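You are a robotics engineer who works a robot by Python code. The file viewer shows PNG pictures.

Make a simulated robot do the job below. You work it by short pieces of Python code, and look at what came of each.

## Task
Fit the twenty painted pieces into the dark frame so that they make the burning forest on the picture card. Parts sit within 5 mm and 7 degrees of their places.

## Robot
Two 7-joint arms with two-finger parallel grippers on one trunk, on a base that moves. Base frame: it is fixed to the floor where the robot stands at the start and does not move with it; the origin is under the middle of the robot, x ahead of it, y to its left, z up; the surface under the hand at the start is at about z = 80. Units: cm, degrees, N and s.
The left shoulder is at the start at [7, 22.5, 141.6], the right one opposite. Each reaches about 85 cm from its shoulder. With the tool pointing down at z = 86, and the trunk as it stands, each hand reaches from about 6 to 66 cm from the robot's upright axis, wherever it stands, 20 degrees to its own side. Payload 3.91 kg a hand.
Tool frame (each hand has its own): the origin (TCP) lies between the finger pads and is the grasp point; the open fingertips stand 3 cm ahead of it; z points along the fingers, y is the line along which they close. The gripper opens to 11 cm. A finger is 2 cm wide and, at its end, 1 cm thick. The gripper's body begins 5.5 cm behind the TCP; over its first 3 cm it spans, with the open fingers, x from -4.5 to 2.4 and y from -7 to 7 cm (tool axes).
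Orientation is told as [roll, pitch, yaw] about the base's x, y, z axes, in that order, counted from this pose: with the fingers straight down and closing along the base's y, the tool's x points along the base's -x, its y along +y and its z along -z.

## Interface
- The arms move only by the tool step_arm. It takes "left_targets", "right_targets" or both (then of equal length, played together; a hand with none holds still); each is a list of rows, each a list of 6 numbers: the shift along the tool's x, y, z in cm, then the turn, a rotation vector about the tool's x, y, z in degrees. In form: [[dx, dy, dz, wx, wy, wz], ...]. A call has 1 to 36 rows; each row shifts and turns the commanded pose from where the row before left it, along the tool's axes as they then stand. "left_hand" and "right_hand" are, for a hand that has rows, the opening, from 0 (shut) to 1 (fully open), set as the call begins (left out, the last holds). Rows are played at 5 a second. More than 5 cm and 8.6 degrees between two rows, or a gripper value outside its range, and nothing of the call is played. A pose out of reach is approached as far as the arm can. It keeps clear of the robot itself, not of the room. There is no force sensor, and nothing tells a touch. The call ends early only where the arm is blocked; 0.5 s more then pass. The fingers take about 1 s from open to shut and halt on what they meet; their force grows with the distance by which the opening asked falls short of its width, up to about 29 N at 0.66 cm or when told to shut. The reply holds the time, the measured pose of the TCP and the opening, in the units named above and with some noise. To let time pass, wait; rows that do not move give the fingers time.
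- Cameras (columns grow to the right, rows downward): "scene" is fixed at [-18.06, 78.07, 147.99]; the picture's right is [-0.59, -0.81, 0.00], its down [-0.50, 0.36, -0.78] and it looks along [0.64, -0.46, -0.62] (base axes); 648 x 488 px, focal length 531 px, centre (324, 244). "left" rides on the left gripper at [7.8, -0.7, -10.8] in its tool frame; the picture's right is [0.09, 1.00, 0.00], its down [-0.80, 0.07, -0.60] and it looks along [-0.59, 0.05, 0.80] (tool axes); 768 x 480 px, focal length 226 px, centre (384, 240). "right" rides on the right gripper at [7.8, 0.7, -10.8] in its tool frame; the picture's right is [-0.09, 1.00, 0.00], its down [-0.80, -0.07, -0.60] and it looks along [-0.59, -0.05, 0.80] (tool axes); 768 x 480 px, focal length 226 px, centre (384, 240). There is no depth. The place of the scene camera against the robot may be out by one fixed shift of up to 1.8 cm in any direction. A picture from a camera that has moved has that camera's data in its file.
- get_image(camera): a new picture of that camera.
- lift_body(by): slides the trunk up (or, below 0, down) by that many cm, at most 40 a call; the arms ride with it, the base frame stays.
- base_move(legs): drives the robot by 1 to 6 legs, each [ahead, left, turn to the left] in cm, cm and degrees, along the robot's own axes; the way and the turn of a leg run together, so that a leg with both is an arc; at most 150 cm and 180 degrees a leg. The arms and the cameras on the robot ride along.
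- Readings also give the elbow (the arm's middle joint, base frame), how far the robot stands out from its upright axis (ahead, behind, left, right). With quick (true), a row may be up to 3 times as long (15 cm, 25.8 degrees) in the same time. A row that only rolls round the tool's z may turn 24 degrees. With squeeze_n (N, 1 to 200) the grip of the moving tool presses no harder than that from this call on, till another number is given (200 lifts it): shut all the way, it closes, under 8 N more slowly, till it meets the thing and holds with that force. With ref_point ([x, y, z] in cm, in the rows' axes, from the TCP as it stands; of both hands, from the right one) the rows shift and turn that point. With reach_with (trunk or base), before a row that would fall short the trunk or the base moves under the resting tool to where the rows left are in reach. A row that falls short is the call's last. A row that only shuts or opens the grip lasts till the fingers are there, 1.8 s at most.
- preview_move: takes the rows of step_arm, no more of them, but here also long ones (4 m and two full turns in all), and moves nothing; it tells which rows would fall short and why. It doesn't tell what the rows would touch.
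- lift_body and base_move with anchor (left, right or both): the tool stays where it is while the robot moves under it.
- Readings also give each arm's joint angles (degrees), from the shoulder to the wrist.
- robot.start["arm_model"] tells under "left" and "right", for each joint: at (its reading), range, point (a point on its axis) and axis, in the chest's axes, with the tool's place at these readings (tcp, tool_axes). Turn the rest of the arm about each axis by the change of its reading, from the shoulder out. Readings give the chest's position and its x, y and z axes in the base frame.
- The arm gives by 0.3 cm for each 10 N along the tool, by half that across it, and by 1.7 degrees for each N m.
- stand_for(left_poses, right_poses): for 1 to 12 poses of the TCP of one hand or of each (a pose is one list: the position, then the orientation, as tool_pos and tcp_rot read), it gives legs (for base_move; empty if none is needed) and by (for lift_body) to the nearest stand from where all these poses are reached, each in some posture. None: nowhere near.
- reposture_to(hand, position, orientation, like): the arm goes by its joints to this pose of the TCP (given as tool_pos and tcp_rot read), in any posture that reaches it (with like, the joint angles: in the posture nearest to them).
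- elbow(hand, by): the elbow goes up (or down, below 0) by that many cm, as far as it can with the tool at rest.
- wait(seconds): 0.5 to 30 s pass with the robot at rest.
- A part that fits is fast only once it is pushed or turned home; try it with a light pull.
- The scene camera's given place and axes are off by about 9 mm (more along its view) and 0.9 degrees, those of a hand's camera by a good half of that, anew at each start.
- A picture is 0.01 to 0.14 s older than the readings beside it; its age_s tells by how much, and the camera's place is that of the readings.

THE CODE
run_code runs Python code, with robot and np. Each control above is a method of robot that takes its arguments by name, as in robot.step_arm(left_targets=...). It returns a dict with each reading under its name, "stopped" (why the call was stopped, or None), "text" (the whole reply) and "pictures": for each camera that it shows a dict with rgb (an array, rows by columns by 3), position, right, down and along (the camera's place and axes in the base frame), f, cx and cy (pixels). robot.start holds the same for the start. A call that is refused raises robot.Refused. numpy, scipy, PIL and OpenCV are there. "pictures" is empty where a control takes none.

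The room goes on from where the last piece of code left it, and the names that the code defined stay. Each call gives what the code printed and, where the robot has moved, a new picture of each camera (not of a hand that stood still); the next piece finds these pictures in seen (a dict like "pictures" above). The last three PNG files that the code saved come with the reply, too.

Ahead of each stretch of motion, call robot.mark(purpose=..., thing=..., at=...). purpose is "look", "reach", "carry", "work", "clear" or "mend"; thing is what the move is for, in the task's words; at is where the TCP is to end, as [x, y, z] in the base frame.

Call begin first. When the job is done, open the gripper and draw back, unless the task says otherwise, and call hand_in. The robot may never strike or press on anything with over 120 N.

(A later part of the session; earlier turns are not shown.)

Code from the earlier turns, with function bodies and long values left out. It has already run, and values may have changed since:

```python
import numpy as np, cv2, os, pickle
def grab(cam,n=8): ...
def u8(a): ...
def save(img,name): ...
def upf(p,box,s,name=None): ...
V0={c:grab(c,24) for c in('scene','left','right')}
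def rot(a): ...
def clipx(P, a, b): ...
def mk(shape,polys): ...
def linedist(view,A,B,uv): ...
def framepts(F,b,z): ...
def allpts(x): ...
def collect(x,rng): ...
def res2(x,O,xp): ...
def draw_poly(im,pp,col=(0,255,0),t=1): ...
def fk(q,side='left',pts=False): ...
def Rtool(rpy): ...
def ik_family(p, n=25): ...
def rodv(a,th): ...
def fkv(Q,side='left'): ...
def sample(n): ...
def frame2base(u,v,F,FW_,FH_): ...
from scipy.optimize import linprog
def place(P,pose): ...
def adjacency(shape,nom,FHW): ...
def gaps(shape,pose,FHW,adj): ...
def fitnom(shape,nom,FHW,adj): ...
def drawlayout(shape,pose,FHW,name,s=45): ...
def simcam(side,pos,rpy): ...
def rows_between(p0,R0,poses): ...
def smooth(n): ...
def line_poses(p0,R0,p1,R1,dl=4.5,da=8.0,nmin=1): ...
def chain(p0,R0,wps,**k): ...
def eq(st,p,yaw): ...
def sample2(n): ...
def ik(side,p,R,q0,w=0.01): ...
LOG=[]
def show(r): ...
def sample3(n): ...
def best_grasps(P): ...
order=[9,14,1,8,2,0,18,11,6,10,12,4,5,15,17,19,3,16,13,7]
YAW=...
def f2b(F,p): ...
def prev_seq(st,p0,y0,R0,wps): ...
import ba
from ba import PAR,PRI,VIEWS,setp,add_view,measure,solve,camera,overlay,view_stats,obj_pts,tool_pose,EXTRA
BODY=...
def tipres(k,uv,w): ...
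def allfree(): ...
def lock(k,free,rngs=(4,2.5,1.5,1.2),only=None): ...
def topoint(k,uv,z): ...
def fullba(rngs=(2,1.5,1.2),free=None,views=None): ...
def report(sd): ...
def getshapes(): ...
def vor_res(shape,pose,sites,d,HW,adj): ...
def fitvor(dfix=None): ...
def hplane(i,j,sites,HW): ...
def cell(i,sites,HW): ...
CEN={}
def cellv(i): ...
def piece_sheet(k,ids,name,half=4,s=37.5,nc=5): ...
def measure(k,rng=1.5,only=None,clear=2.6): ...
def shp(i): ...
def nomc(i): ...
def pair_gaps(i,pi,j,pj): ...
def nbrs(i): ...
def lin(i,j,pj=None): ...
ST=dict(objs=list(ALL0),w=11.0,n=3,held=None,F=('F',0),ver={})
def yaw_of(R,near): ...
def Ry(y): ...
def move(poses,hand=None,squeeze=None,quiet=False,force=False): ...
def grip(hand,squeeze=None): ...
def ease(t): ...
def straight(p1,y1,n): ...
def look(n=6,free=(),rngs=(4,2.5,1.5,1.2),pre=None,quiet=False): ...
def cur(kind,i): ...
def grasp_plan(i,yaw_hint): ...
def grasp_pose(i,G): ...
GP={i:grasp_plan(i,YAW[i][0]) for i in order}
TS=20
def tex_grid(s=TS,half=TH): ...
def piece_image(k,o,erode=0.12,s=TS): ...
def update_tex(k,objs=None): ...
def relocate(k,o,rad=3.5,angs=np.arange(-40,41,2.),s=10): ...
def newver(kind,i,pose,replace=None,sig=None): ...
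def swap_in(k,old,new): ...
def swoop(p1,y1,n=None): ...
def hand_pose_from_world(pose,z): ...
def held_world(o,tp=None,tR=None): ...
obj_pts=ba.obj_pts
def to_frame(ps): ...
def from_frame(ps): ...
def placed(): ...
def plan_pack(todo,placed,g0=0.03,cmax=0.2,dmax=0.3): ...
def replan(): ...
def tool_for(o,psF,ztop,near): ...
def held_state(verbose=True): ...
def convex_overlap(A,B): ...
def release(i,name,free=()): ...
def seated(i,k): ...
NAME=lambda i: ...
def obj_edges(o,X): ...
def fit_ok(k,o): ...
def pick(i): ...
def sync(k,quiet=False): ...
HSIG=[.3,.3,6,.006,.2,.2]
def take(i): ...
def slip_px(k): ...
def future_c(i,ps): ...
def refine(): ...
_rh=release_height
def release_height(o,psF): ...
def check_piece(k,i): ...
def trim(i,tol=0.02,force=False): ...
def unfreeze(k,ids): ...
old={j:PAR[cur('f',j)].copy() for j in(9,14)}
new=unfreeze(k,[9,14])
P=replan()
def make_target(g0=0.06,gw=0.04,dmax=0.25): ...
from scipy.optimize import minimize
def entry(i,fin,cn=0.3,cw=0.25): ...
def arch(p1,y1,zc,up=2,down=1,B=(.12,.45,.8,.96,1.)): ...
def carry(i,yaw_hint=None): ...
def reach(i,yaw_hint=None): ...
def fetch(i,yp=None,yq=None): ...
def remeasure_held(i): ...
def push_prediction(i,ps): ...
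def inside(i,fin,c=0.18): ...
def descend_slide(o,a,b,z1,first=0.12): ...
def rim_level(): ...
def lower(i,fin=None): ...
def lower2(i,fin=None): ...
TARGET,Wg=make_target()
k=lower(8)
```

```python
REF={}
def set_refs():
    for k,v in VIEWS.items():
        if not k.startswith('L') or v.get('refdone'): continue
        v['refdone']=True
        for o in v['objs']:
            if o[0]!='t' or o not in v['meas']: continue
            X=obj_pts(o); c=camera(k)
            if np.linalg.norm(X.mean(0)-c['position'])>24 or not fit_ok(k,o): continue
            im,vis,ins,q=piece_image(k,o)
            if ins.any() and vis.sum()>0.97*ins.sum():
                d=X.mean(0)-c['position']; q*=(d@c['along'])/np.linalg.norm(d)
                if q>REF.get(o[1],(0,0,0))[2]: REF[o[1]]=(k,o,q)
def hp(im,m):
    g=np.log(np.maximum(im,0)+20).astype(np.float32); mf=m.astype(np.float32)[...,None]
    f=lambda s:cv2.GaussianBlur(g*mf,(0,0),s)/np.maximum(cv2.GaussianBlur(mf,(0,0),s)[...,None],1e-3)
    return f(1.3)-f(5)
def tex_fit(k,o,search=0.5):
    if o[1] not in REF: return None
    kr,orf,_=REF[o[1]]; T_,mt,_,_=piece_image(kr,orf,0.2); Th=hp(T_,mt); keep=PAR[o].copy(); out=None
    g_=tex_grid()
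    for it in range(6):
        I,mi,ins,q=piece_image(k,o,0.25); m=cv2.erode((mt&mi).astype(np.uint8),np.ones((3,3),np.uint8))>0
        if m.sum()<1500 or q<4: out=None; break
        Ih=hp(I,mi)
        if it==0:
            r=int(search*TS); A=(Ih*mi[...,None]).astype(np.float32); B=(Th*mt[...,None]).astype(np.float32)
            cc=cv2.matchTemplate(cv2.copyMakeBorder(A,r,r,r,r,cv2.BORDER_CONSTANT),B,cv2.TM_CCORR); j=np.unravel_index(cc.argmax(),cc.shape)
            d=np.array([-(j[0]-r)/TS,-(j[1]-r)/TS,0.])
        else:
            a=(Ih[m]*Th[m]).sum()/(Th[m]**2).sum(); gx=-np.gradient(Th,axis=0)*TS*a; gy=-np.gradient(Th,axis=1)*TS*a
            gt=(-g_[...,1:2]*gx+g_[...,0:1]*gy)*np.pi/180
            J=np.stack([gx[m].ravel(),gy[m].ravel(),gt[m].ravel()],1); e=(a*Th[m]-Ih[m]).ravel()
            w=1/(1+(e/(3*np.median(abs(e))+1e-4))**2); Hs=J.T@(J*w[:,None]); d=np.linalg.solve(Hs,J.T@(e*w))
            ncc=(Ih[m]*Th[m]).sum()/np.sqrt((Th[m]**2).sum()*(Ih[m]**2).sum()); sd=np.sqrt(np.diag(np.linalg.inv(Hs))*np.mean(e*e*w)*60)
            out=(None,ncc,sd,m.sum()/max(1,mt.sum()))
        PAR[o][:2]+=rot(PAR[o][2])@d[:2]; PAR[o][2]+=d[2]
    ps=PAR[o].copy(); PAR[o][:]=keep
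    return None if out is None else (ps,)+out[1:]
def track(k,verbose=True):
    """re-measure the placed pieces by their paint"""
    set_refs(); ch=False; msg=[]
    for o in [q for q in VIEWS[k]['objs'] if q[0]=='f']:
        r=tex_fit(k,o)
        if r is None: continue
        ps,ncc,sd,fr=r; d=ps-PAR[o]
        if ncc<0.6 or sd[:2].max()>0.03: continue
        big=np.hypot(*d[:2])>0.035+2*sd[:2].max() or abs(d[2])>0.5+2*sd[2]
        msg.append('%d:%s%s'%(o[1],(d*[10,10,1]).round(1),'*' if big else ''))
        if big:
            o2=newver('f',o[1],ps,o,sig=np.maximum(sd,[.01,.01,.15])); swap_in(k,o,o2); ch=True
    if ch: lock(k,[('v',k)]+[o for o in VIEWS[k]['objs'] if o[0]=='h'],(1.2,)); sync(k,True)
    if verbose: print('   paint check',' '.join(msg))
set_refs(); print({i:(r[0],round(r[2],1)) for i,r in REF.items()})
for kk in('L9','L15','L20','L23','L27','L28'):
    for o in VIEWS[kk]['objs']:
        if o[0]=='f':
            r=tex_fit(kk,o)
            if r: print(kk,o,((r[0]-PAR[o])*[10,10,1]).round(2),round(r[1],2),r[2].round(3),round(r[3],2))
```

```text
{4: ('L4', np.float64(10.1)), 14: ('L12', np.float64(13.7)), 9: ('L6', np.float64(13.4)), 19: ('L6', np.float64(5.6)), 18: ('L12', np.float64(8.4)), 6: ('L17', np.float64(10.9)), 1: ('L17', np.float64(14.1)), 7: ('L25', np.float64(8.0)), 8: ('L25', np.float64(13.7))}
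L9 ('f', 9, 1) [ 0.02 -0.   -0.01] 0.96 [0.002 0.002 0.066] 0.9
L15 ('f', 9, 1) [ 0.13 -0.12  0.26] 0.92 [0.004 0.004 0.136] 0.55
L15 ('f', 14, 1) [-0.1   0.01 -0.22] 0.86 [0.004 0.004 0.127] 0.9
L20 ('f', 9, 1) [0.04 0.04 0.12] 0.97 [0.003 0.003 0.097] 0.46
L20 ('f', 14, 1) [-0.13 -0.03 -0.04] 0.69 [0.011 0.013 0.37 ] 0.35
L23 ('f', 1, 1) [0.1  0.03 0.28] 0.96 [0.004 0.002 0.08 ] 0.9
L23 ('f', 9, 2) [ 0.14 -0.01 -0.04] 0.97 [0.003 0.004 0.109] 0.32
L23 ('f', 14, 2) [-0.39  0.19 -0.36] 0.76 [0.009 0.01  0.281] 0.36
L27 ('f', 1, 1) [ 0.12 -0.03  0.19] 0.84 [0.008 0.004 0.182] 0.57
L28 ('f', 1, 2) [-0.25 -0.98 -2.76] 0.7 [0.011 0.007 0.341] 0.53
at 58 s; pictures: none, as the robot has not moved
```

```python
def remeasure_held(i):
    o=ST['held']; o2=newver('h',i,PAR[o],o,sig=HSIG); ST['held']=o2
    k=look(free=[o2]); track(k); held_state(); ST['slip']=slip_px(k); print('   slip px',ST['slip'],'chest',LOG[-1]['chest position']); return k
def release(i,name=None):
    o=ST['held']; ps,z,g=held_state(False)
    robot.mark(purpose='clear',thing=name or NAME(i),at=[float(v) for v in ST['p']+[0,0,2.5]])
    grip(ST['w']+1.0)
    f=newver('f',i,from_frame(ps),o); ST['held']=None
    k=look(free=[f]); track(k); seated(i,k); return k
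def ok_to_release(i):
    ps,z,g=held_state(False); d=ps-TARGET[i]; walls=[min(v) for j,v in g.items() if j>=20]
    ok=np.hypot(*d[:2])<0.2 and abs(d[2])<2 and z-ST['zr']<0.2 and (not walls or min(walls)>0.15 or z<rim_level()-0.25) and ST['slip'] is not None and ST['slip'][2]<0.7
    print('   release ok?',ok,'off target',(d*[10,10,1]).round(2),'above release height %.2f'%(z-ST['zr'])); return ok
track('L28'); print({j:((p-np.r_[CEN[j],0])*[10,10,1]).round(2) for j,p in placed().items()})
k=lower2(8)
if ok_to_release(8): k=release(8)
save(overlay(k,(230,60,560,290),4),'a.png')
```

```text
paint check 1:[-0.3 -1.  -2.8]*
{9: array([-0.51, -0.3 ,  0.25]), 14: array([ 0.25, -1.57,  0.06]), 1: array([-0.19, -0.23, -1.2 ])}
  t 59.9 rows 9 stop None pos [40.31, 7.0, 85.77] [-0.5, -0.1, -78.0] w 5.5 q [22.6, 32.5, -67.1, 95.6, -67.0, -53.2, 69.3] chest 141.52
  L29 pose [40.441  6.968 85.761] yaw -77.86 err vs aim mm [ 0.35  0.3  -0.46] [-0.15  0.28  0.38] | vs cam [-0.1   0.01 -0.16  0.03 -0.24 -0.06] vs rd [ 0.13 -0.03 -0.01] n 221 med 0.18
      cum off mm [-3.7 -0.3 -0.7]
   paint check 1:[ 0.3 -0.2  1.5]*
   held: off nominal mm [ 0.07 -1.22  0.27] top above seat 0.11 tips above tops -0.33 gaps {1: [0.4, 0.5], 21: [0.72, 0.5], 20: [2.04, 1.74]} 
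   slip [ 0.02 -0.01 -0.04  0.01  0.26 -0.34] (39, 0.14, 0.08)
   slip px (0.98, [0.02, 0.02], 0.06) chest [9.62, 6.69, 141.52]
   release ok? True off target [0.14 0.12 0.27] above release height -0.05
  t 60.7 rows 1 stop None pos [40.32, 7.04, 85.81] [-0.6, -0.1, -78.0] w 6.48 q [22.6, 32.6, -67.0, 95.7, -67.2, -53.1, 69.4] chest 141.52
  L30 pose [40.469  7.025 85.85 ] yaw -77.88 err vs aim mm [0.35 0.62 0.97] [-0.05  0.21 -0.03] | vs cam [-0.09  0.02 -0.12 -0.03 -0.12 -0.09] vs rd [ 0.15 -0.01  0.04] n 222 med 0.19
      cum off mm [-3.4  0.2  0.2]
   paint check 1:[ 0.2 -0.3 -0.1] 8:[-0.   0.2  0.1]
   SEATED 8 off nominal mm [ 0.27 -0.4   0.25] gaps {1: [1.24, 1.35], 21: [0.91, 0.71], 20: [1.21, 0.93]} dz,tilt [-0.02 -0.19 -0.1 ] +- [0.02 0.42 0.44] (44, 0.12, 0.09)
at 61 s; pictures: scene, left, a.png
```

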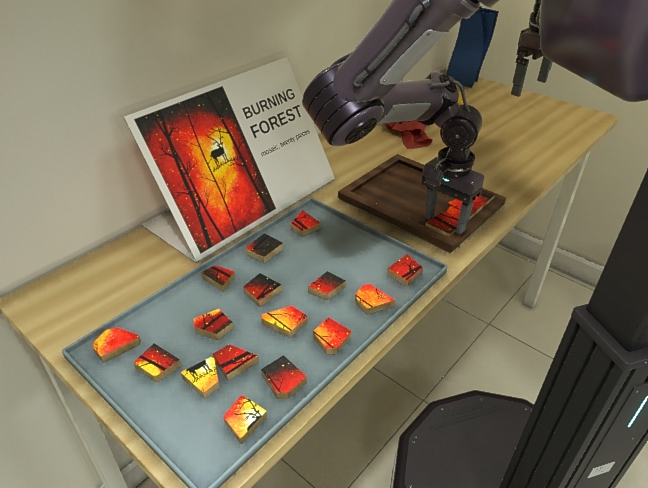

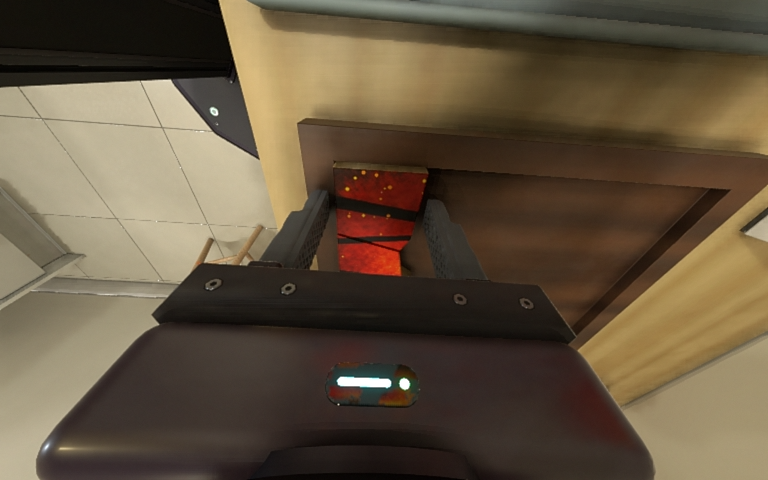

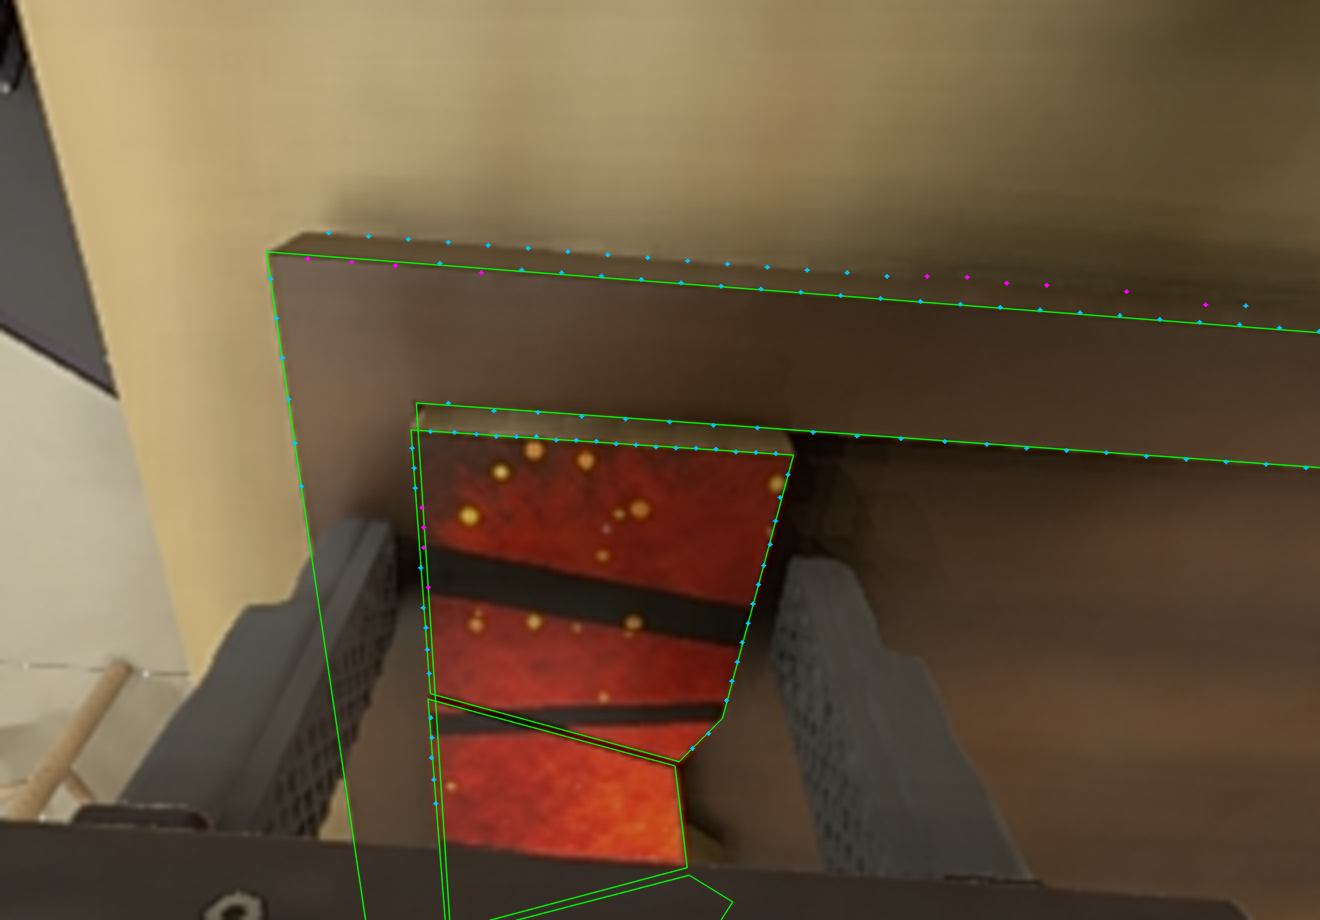

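```python
refine(); fetch(2)
```

```text
model T [1.648] ztray [82.15] zrim [82.231] zfr [83.076] Fdim [26.002 19.541  1.978  0.8  ] tile [26.01  19.503] he [ 0.44  0.1   0.46 -0.35  0.16 -0.27 -0.   -0.19 -0.57]
  t 65.2 rows 17 stop None pos [53.74, 53.36, 86.32] [0.2, 0.0, -57.0] w 7.2 q [8.3, 78.1, -54.9, 72.1, -42.1, 1.2, 40.4] chest 141.55
  L31 pose [53.837 53.304 86.343] yaw -57.05 err vs aim mm [ 1.14 -1.12  0.43] [ 0.2  -0.07 -0.09] | vs cam [ 0.02  0.09 -0.04  0.06  0.06 -0.08] vs rd [ 0.1  -0.06  0.02] n 426 med 0.15
      cum off mm [-2.3 -0.9  0.6]
   piece 2 match 0.90 [0. 0. 0.] (57, 0.14, 0.0) 
  t 66.4 rows 3 stop None pos [53.58, 53.47, 84.78] [0.0, -0.2, -57.1] w 7.17 q [8.7, 75.2, -55.3, 68.1, -41.7, 1.7, 38.3] chest 141.47
  L32 pose [53.705 53.493 84.875] yaw -57.04 err vs aim mm [-0.12  0.82  1.71] [-0.04 -0.02 -0.08] | vs cam [-0.13 -0.02 -0.01  0.03  0.08 -0.02] vs rd [0.12 0.02 0.09] n 406 med 0.13
      cum off mm [-2.4 -0.1  2.3]
   trim mm [ 0.12 -0.82 -1.71] 0.08
  t 67.4 rows 3 stop None pos [53.6, 53.35, 84.54] [0.0, -0.2, -57.1] w 5.95 q [8.8, 74.7, -55.3, 67.9, -41.6, 1.4, 38.2] chest 141.45
  L33 pose [53.71  53.311 84.57 ] yaw -57.03 err vs aim mm [-0.07 -1.01 -1.34] [-0.14 -0.05 -0.07] | vs cam [-0.05 -0.02 -0.07 -0.01  0.12 -0.17] vs rd [ 0.11 -0.04  0.03] n 402 med 0.14
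      cum off mm [-2.5 -1.1  1. ]
   gripped: w 5.95 (plan 5.65) depth 0.58 shift [-0.04 -0.04  0.14] (52, 0.15, 0.0)
  t 75.0 rows 32 stop None pos [48.54, -6.91, 87.36] [0.0, -0.1, 120.1] w 5.59 q [49.9, 7.6, -85.4, 64.2, -68.8, -34.6, -83.6] chest 141.52
  L34 pose [48.965 -7.133 87.551] yaw -239.79 err vs aim mm [ 3.16 -0.6   0.6 ] [0.24 0.32 0.46] | vs cam [ 0.14 -0.17  0.04  0.11  0.51  0.08] vs rd [ 0.42 -0.22  0.19] n 252 med 0.15
      cum off mm [ 0.7 -1.7  1.6]
   held: off nominal mm [4.4  0.63 0.45] top above seat 2.07 tips above tops 1.48 gaps {9: [5.89, 5.71], 22: [1.6, 1.15]} 
   slip [ 0.01  0.02 -0.    0.   -0.12 -0.39] (46, 0.14, 0.0)
   slip px (0.96, [0.13, -0.01], 0.17) chest [9.69, 6.61, 141.52]
at 75 s; pictures: scene, left, a.png, b.png
```

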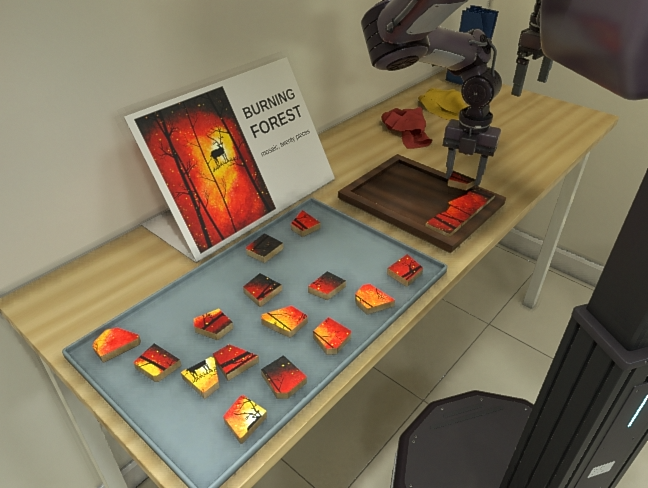

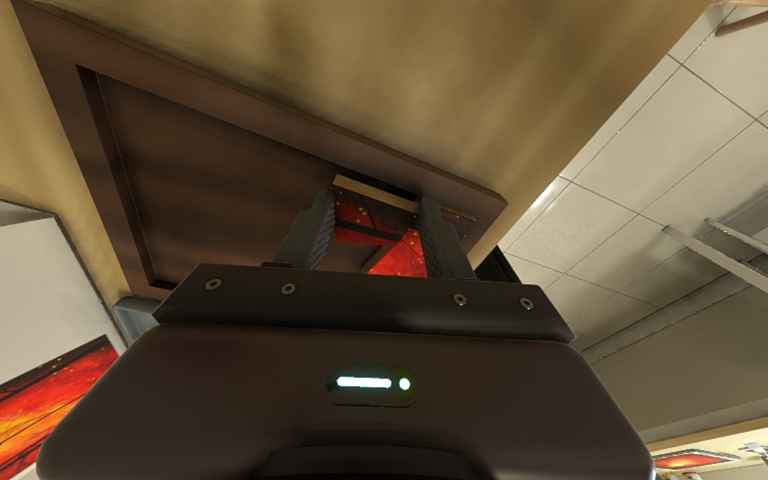

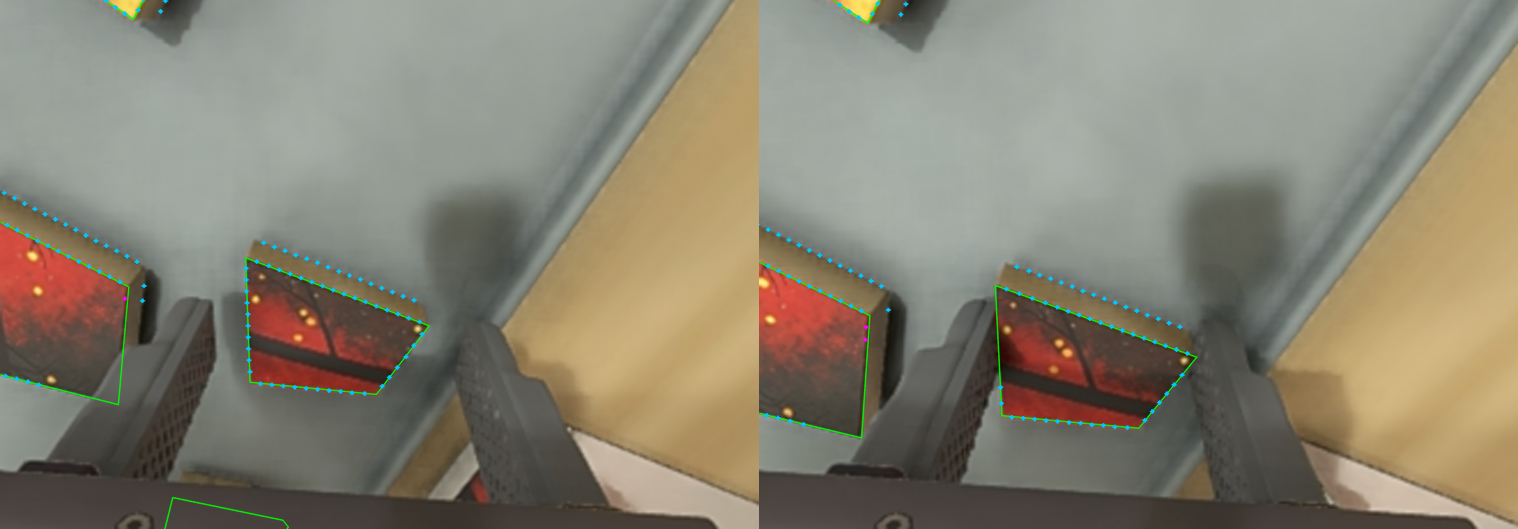

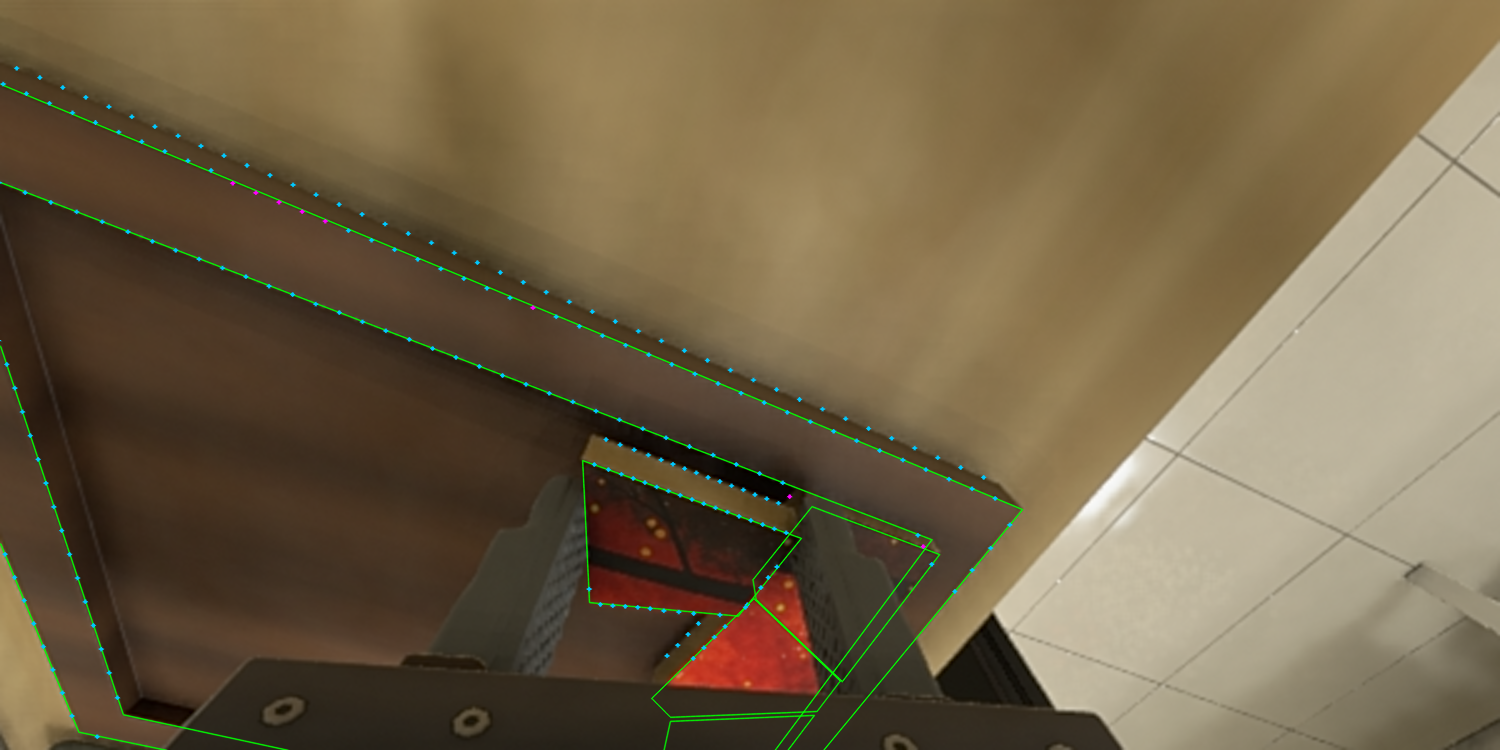

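```python
def pick(i):
    p,y=grasp_pose(i,GP[i]); move(swoop(p,y))
    k=look(n=4); o=cur('t',i)
    if not fit_ok(k,o): check_piece(k,i)
    p,y=grasp_pose(i,GP[i]); d=p-ST['p']; print('   trim mm',(d*10).round(2),round(y-ST['yaw'],2))
    assert np.linalg.norm(d)<0.8
    if abs(d[2])>0.11 or np.hypot(*d[:2])>0.25:
        q=ST['p']+d*0.7; move([((ST['p']+q)/2,y)]+[(q,y)]*4,hand=0,squeeze=12)
    else: grip(0,12)
    if ST['w']>GP[i]['w']+0.1: grip(0,12)
    o=cur('t',i); o2=newver('t',i,PAR[o],o)
    k=look(free=[o2],rngs=(5,3,2,1.2)); h=hand_pose_from_world(PAR[o2],PAR['ztray'][0])
    print('   gripped: w %.2f (plan %.2f) depth %.2f shift'%(ST['w'],GP[i]['w'],h[3]+3),(PAR[o2]-PAR[o]).round(2),view_stats(k).get(o2))
    assert abs(ST['w']-GP[i]['w'])<0.3 and fit_ok(k,o2) and 0.28<h[3]+3<0.8
    take(i); return k
refine(); track(ST['k']); held_state()
k=lower(2); save(overlay(k,(230,60,560,290),4),'a.png')
if ok_to_release(2): k=release(2); save(overlay(k,(230,60,560,290),4),'b.png')
```

```text
model T [1.648] ztray [82.156] zrim [82.23] zfr [83.069] Fdim [25.996 19.54   1.978  0.8  ] tile [26.012 19.507] he [ 0.44  0.1   0.47 -0.34  0.15 -0.26 -0.   -0.18 -0.57]
   paint check 14:[ 0.   0.4 -0.5]
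   held: off nominal mm [4.44 0.66 0.42] top above seat 2.07 tips above tops 1.48 gaps {9: [5.67, 5.86], 22: [1.57, 1.15]} 
   slip [ 0.01  0.01 -0.04  0.   -0.09 -0.26] (46, 0.09, 0.0)
   plan: entry [2.1 1.8 0. ] wall 2.5  drop 0.72 rim level 0.76
  t 77.4 rows 10 stop None pos [48.4, -7.04, 86.33] [-0.2, 0.3, 119.5] w 5.56 q [49.2, 7.1, -86.6, 62.9, -66.2, -34.5, -85.6] chest 141.65
  L35 pose [48.666 -7.243 86.422] yaw -240.43 err vs aim mm [1.48 0.45 2.13] [-0.19  0.02 -0.2 ] | vs cam [ 0.14 -0.21  0.02 -0.    0.28  0.08] vs rd [ 0.27 -0.2   0.09] n 231 med 0.14
      cum off mm [ 2.  -1.3  3.7]
   paint check 
   held: off nominal mm [ 1.49  0.07 -0.24] top above seat 0.94 tips above tops 0.35 gaps {9: [2.61, 3.14], 22: [0.65, 0.9]} 
   slip [ 0.02  0.02 -0.07  0.01 -0.23 -0.73] (32, 0.07, 0.09)
   slip px (0.96, [0.13, -0.03], 0.16) chest [9.88, 6.89, 141.65]
   release ok? False off target [ 1.49  0.07 -0.24] above release height 0.21
at 77 s; pictures: scene, left, a.png
```

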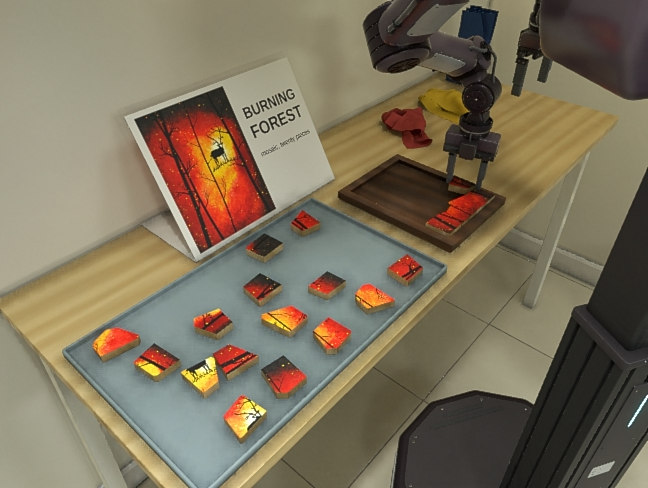

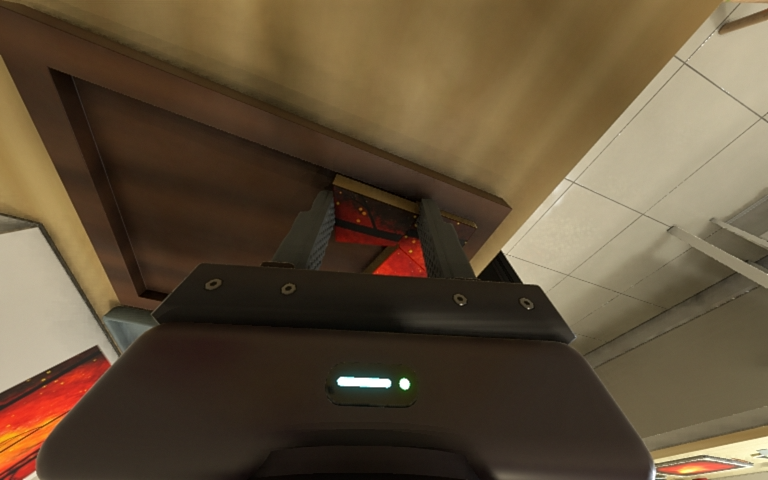

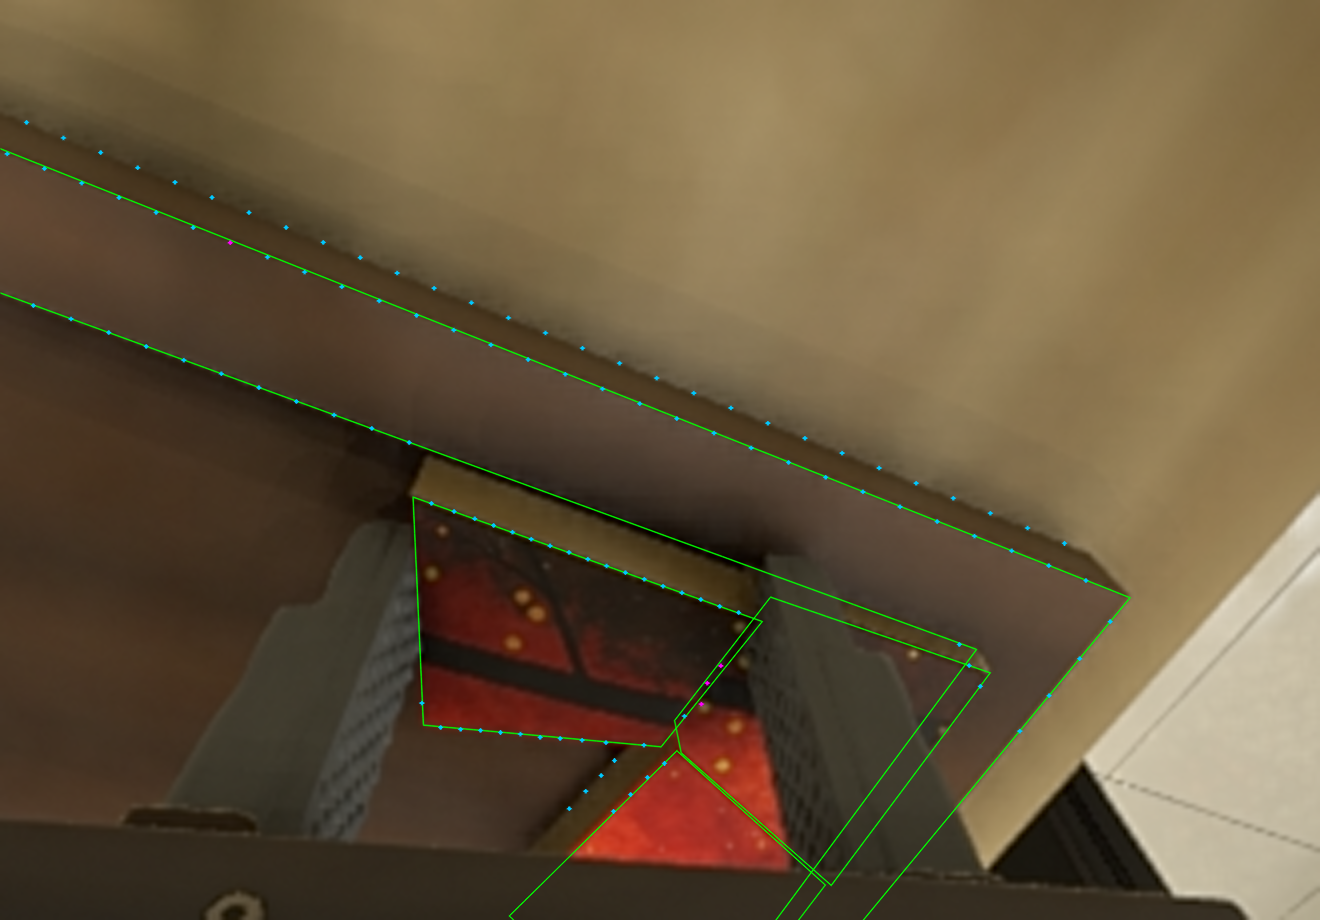

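```python
def nudge(i,fin=None,z=None,gain=1.0):
    o=ST['held']; fin=TARGET[i] if fin is None else fin; p,y=tool_for(o,fin,ST['zr'] if z is None else z,ST['yaw'])
    p=ST['p']+(p-ST['p'])*gain
    move([(ST['p']+(p-ST['p'])*t,ST['yaw']+(y-ST['yaw'])*t) for t in(.3,.75,1,1)]); return remeasure_held(i)
k=nudge(2,TARGET[2]+[0,0.03,0]); print(ok_to_release(2)); save(overlay(k,(230,60,560,290),4),'a.png')
```

```text
t 78.3 rows 4 stop None pos [48.4, -7.04, 86.33] [-0.1, 0.3, 119.4] w 5.56 q [49.2, 7.0, -86.6, 62.8, -66.2, -34.5, -85.6] chest 141.65
  L36 pose [48.662 -7.245 86.415] yaw -240.43 err vs aim mm [1.44 0.19 2.09] [-0.18  0.02 -0.24] | vs cam [ 0.13 -0.22  0.02  0.01  0.27  0.09] vs rd [ 0.26 -0.2   0.08] n 230 med 0.14
      cum off mm [ 3.5 -1.1  5.8]
   paint check 
   held: off nominal mm [ 1.57  0.09 -0.23] top above seat 0.93 tips above tops 0.35 gaps {9: [2.68, 3.21], 22: [0.67, 0.92]} 
   slip [ 0.01  0.   -0.06  0.01 -0.31 -0.96] (32, 0.05, 0.09)
   slip px (0.96, [0.13, -0.03], 0.15) chest [9.86, 6.93, 141.65]
   release ok? False off target [ 1.57  0.09 -0.23] above release height 0.21
False
at 78 s; pictures: scene, a.png
```

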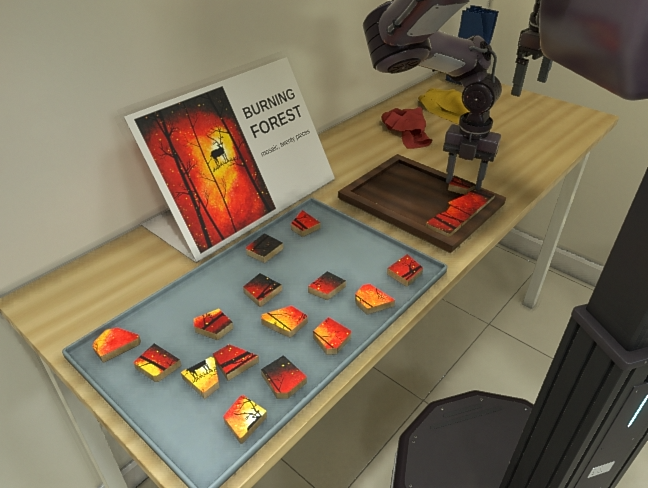

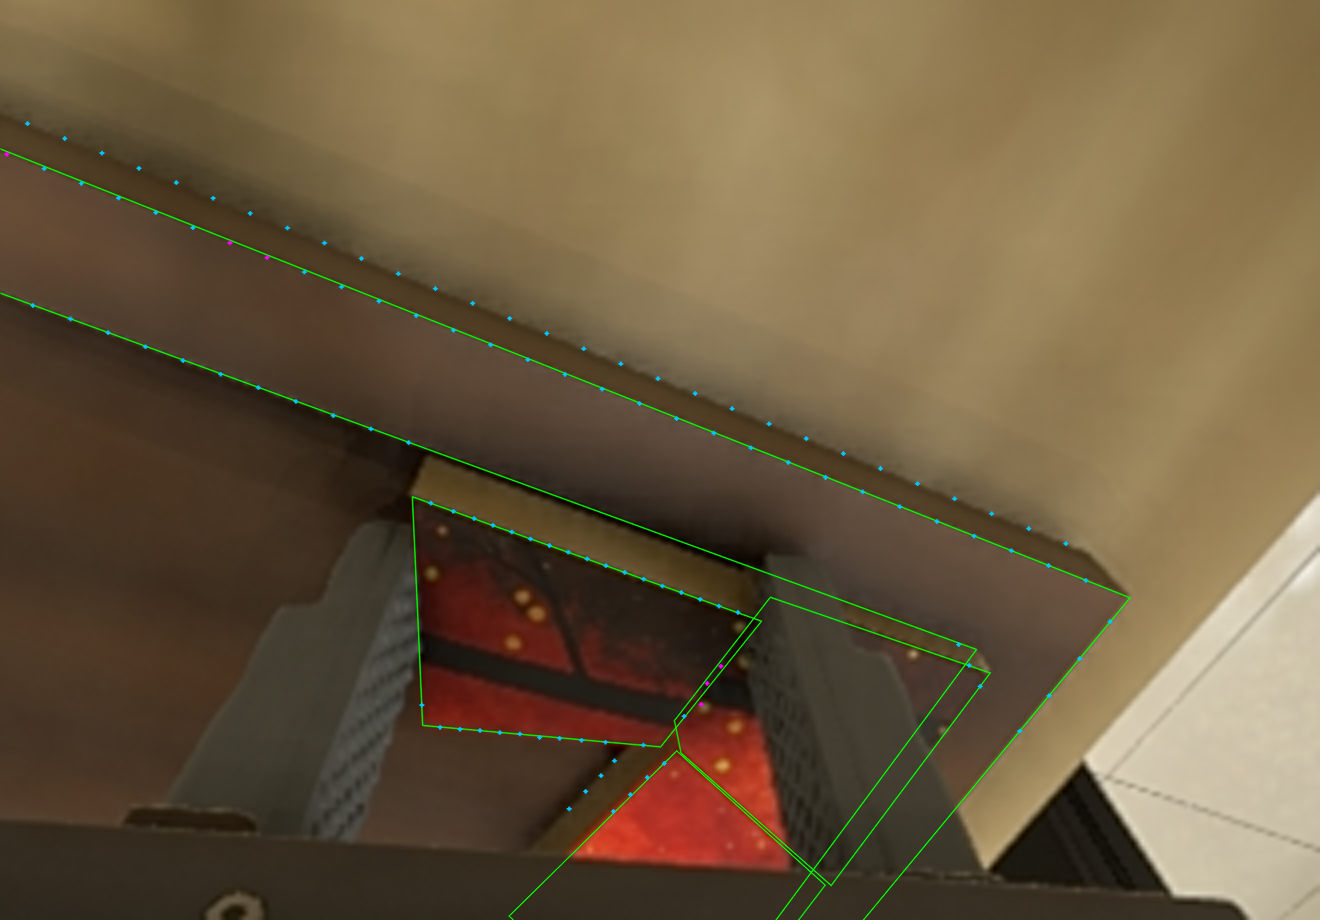

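```python
v=grab('right',24); v['occ']=BODY['right']; v['rd']=LOG[-1]
add_view('R4',v,[o for o in ST['objs'] if o[0]!='h'],11.0)
# mask the left gripper region
def left_boxes(k):
    tp,tR=tool_pose(k); h=VIEWS[k]['w']/2; out=[]
    for sg in(1,-1): t,b=ba.box(-1,1,sg*h,sg*(h+1),1.2,3); out.append(np.r_[t,b]@tR.T+tp)
    return out
c=camera('R4'); uv=np.concatenate([ba.proj(c,X) for X in left_boxes(ST['k'])]); print(uv.min(0),uv.max(0))
occ=BODY['right'].copy(); cv2.rectangle(occ,(int(uv[:,0].min())-25,0),(768,int(uv[:,1].max())+25),1,-1); v['occ']=occ
lock('R4',[('v','R4')]); print(PAR['v','R4'].round(2),view_stats('R4'))
c=camera('R4'); bx=(int(uv[:,0].min())-50,max(0,int(uv[:,1].min())-50),min(768,int(uv[:,0].max())+90),int(uv[:,1].max())+50); s=7
im=np.ascontiguousarray(u8(255*(np.clip(upf(v,bx,s),0,255)/255)**0.75)); raw_=im.copy()
for X in left_boxes(ST['k']):
    q=(ba.proj(c,X)-bx[:2]+.5)*s-.5; draw_poly(im,q[4:],(0,255,0))
    for j in range(4): draw_poly(im,q[[j,j+4]],(0,255,0))
save(raw_,'a.png'); save(im,'b.png')
# the scene view of the left fingers at the start
c=camera('S0'); bx=(205,130,335,215); s=11
im=np.ascontiguousarray(u8(upf(V0['scene'],bx,s)))
for X in left_boxes('L0'):
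    q=(ba.proj(c,X)-bx[:2]+.5)*s-.5; draw_poly(im,q[4:],(0,255,0))
    for j in range(4): draw_poly(im,q[[j,j+4]],(0,255,0))
save(im,'c.png')
```

```text
[557.21266274  85.57893207] [590.66277813 164.06942687]
[-0.03 -0.24 -0.14  0.12 -0.04 -0.19] {('t', 4, 0): (15, 0.62, 0.53), ('F', 0): (27, 0.11, 0.19)}
at 78 s; pictures: a.png, b.png, c.png
```

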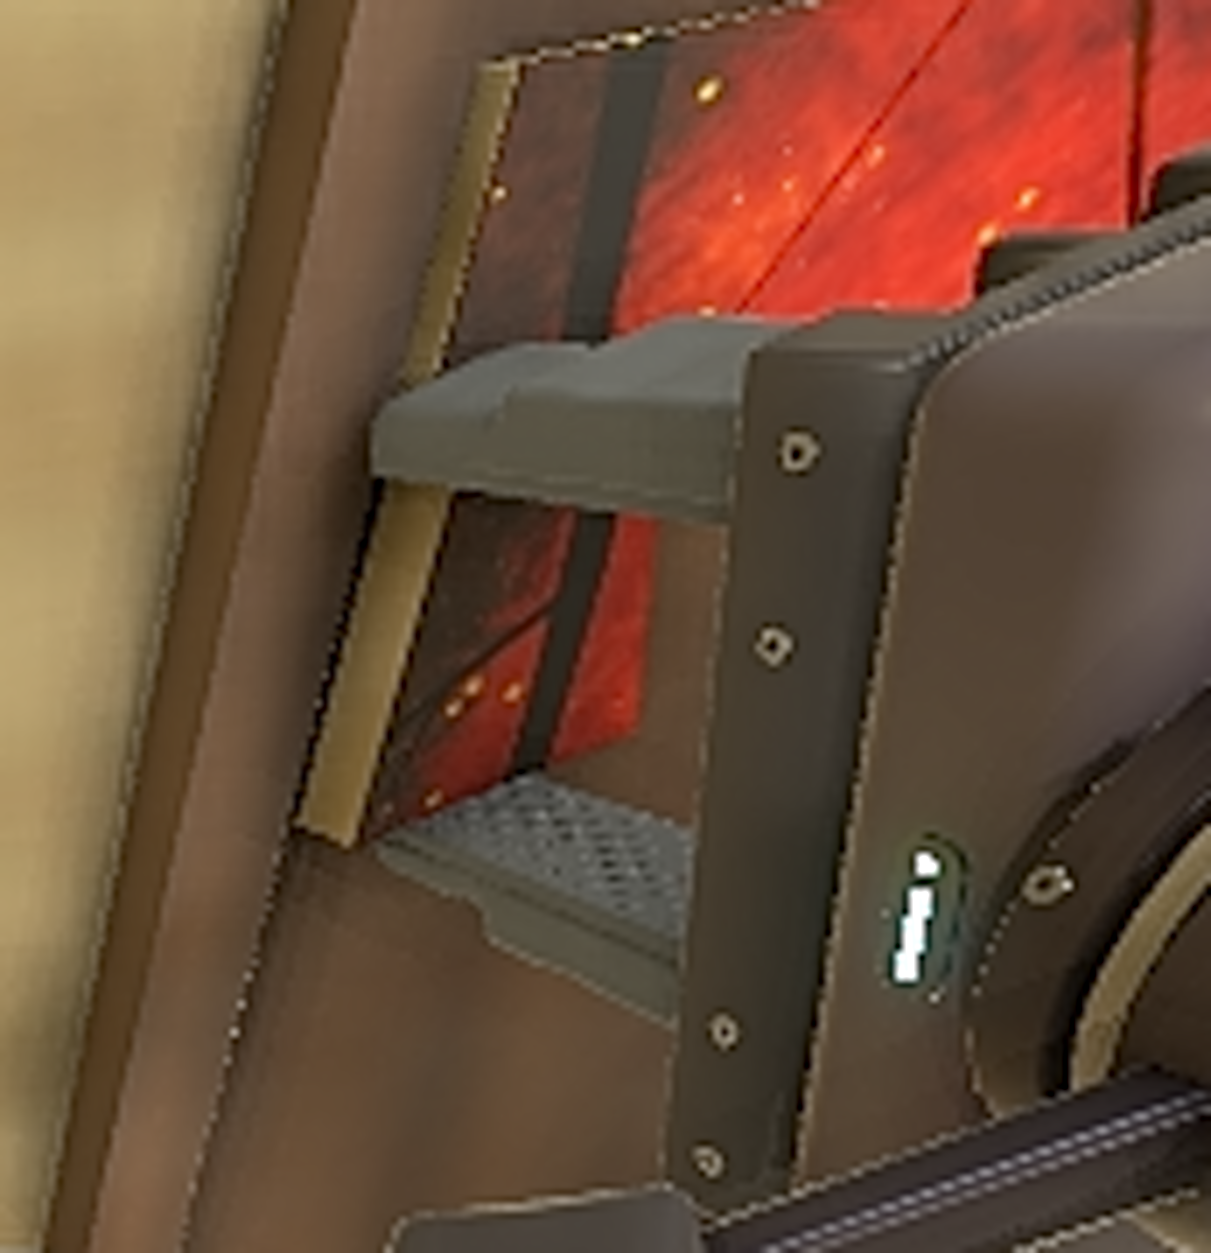

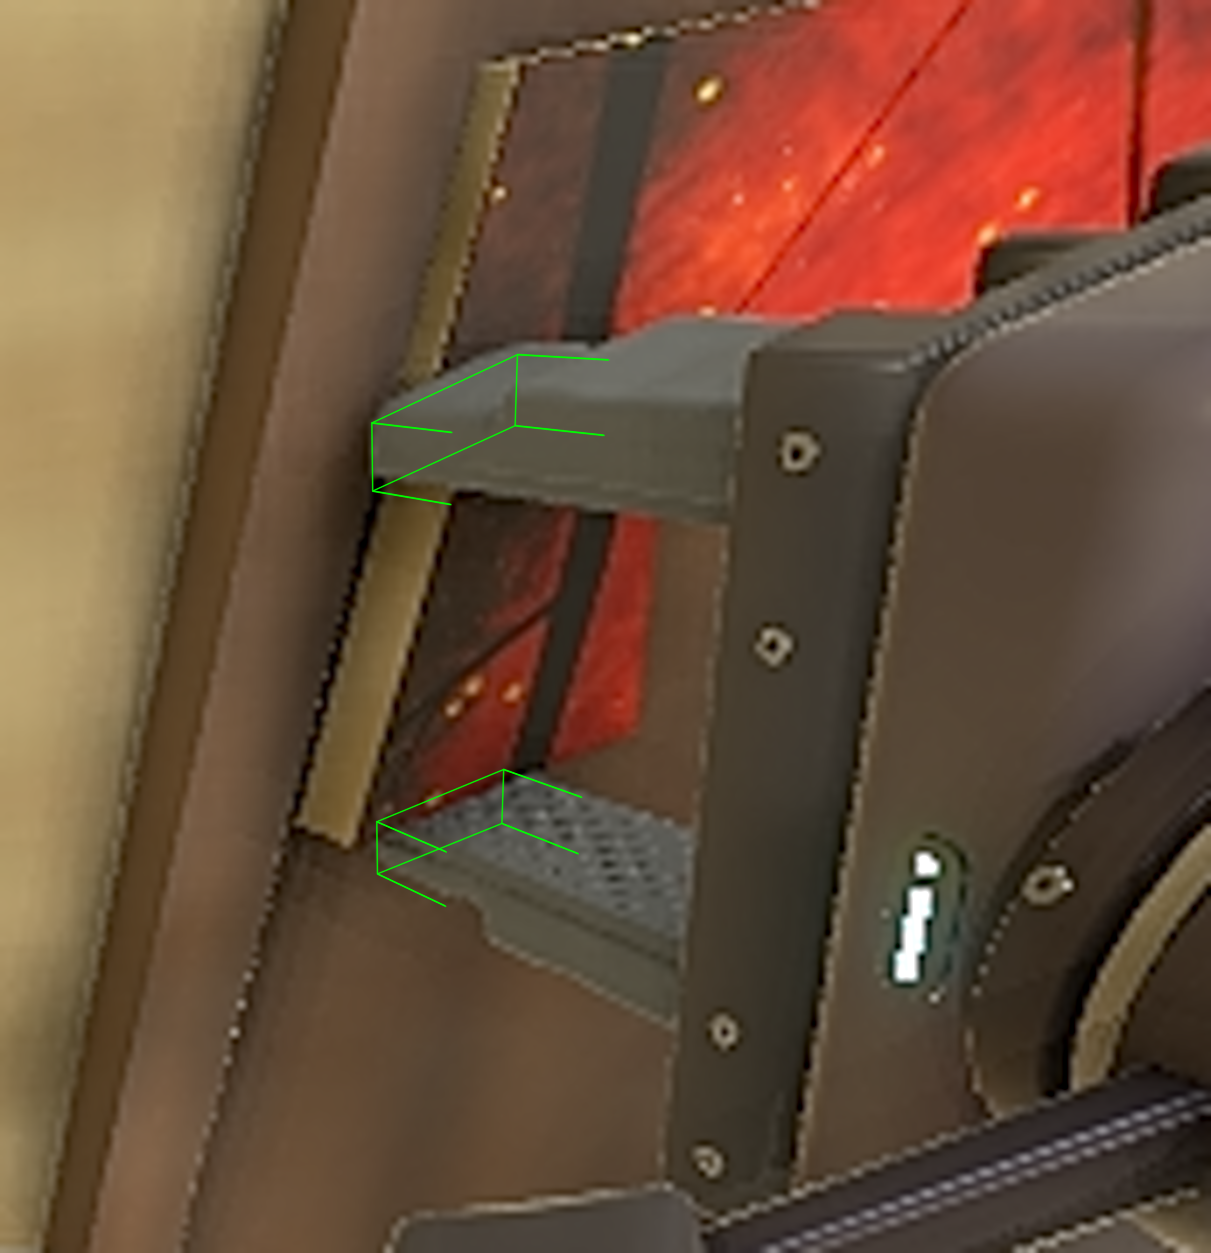

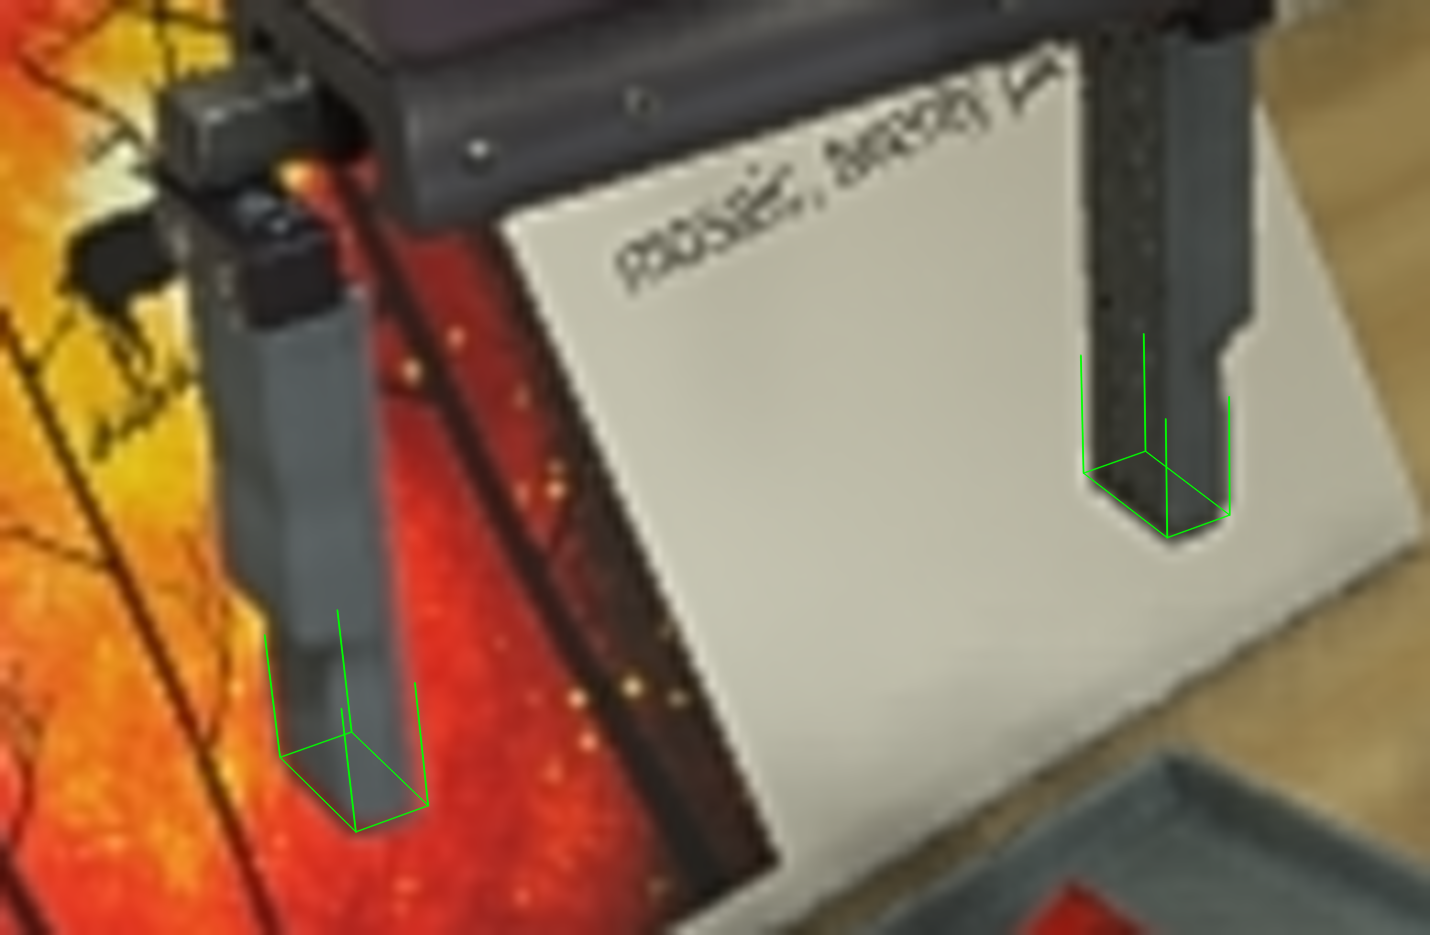

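```python
del VIEWS['R4']; del PAR['v','R4']; del PRI['v','R4']
TIPX=0.33
def release_height(o,psF): return max(_rh(o,psF,clr=0.12+TIPX),PAR['zfr'][0]+0.16)
ST['zr']=release_height(ST['held'],TARGET[2]); print(ST['zr']-PAR['zfr'][0])
robot.mark(purpose='carry',thing=NAME(2),at=[float(v) for v in tool_for(ST['held'],TARGET[2],ST['zr'],ST['yaw'])[0]])
k=nudge(2,TARGET[2]+[0,0.05,0]); print(ok_to_release(2)); save(overlay(k,(230,60,560,290),4),'a.png')
```

```text
1.0384207844455915
  t 79.2 rows 4 stop None pos [48.37, -7.05, 86.36] [-0.7, 0.1, 119.9] w 5.56 q [49.2, 6.6, -86.6, 62.6, -66.6, -35.1, -84.8] chest 141.63
  L37 pose [48.629 -7.249 86.443] yaw -240.01 err vs aim mm [ 1.26 -0.01 -0.76] [ 0.27 -0.28  0.19] | vs cam [ 0.15 -0.17  0.13  0.1   0.31  0.1 ] vs rd [ 0.26 -0.2   0.08] n 237 med 0.13
      cum off mm [ 4.7 -1.1  5. ]
   paint check 
   held: off nominal mm [1.3  0.27 0.11] top above seat 0.97 tips above tops 0.37 gaps {9: [2.52, 2.86], 22: [1.03, 0.92]} 
   slip [ 0.01  0.01 -0.14  0.01 -0.34 -1.01] (37, 0.05, 0.05)
   slip px (0.96, [0.13, -0.02], 0.15) chest [9.74, 6.88, 141.63]
   release ok? True off target [1.3  0.27 0.11] above release height -0.07
True
at 79 s; pictures: scene, a.png
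```

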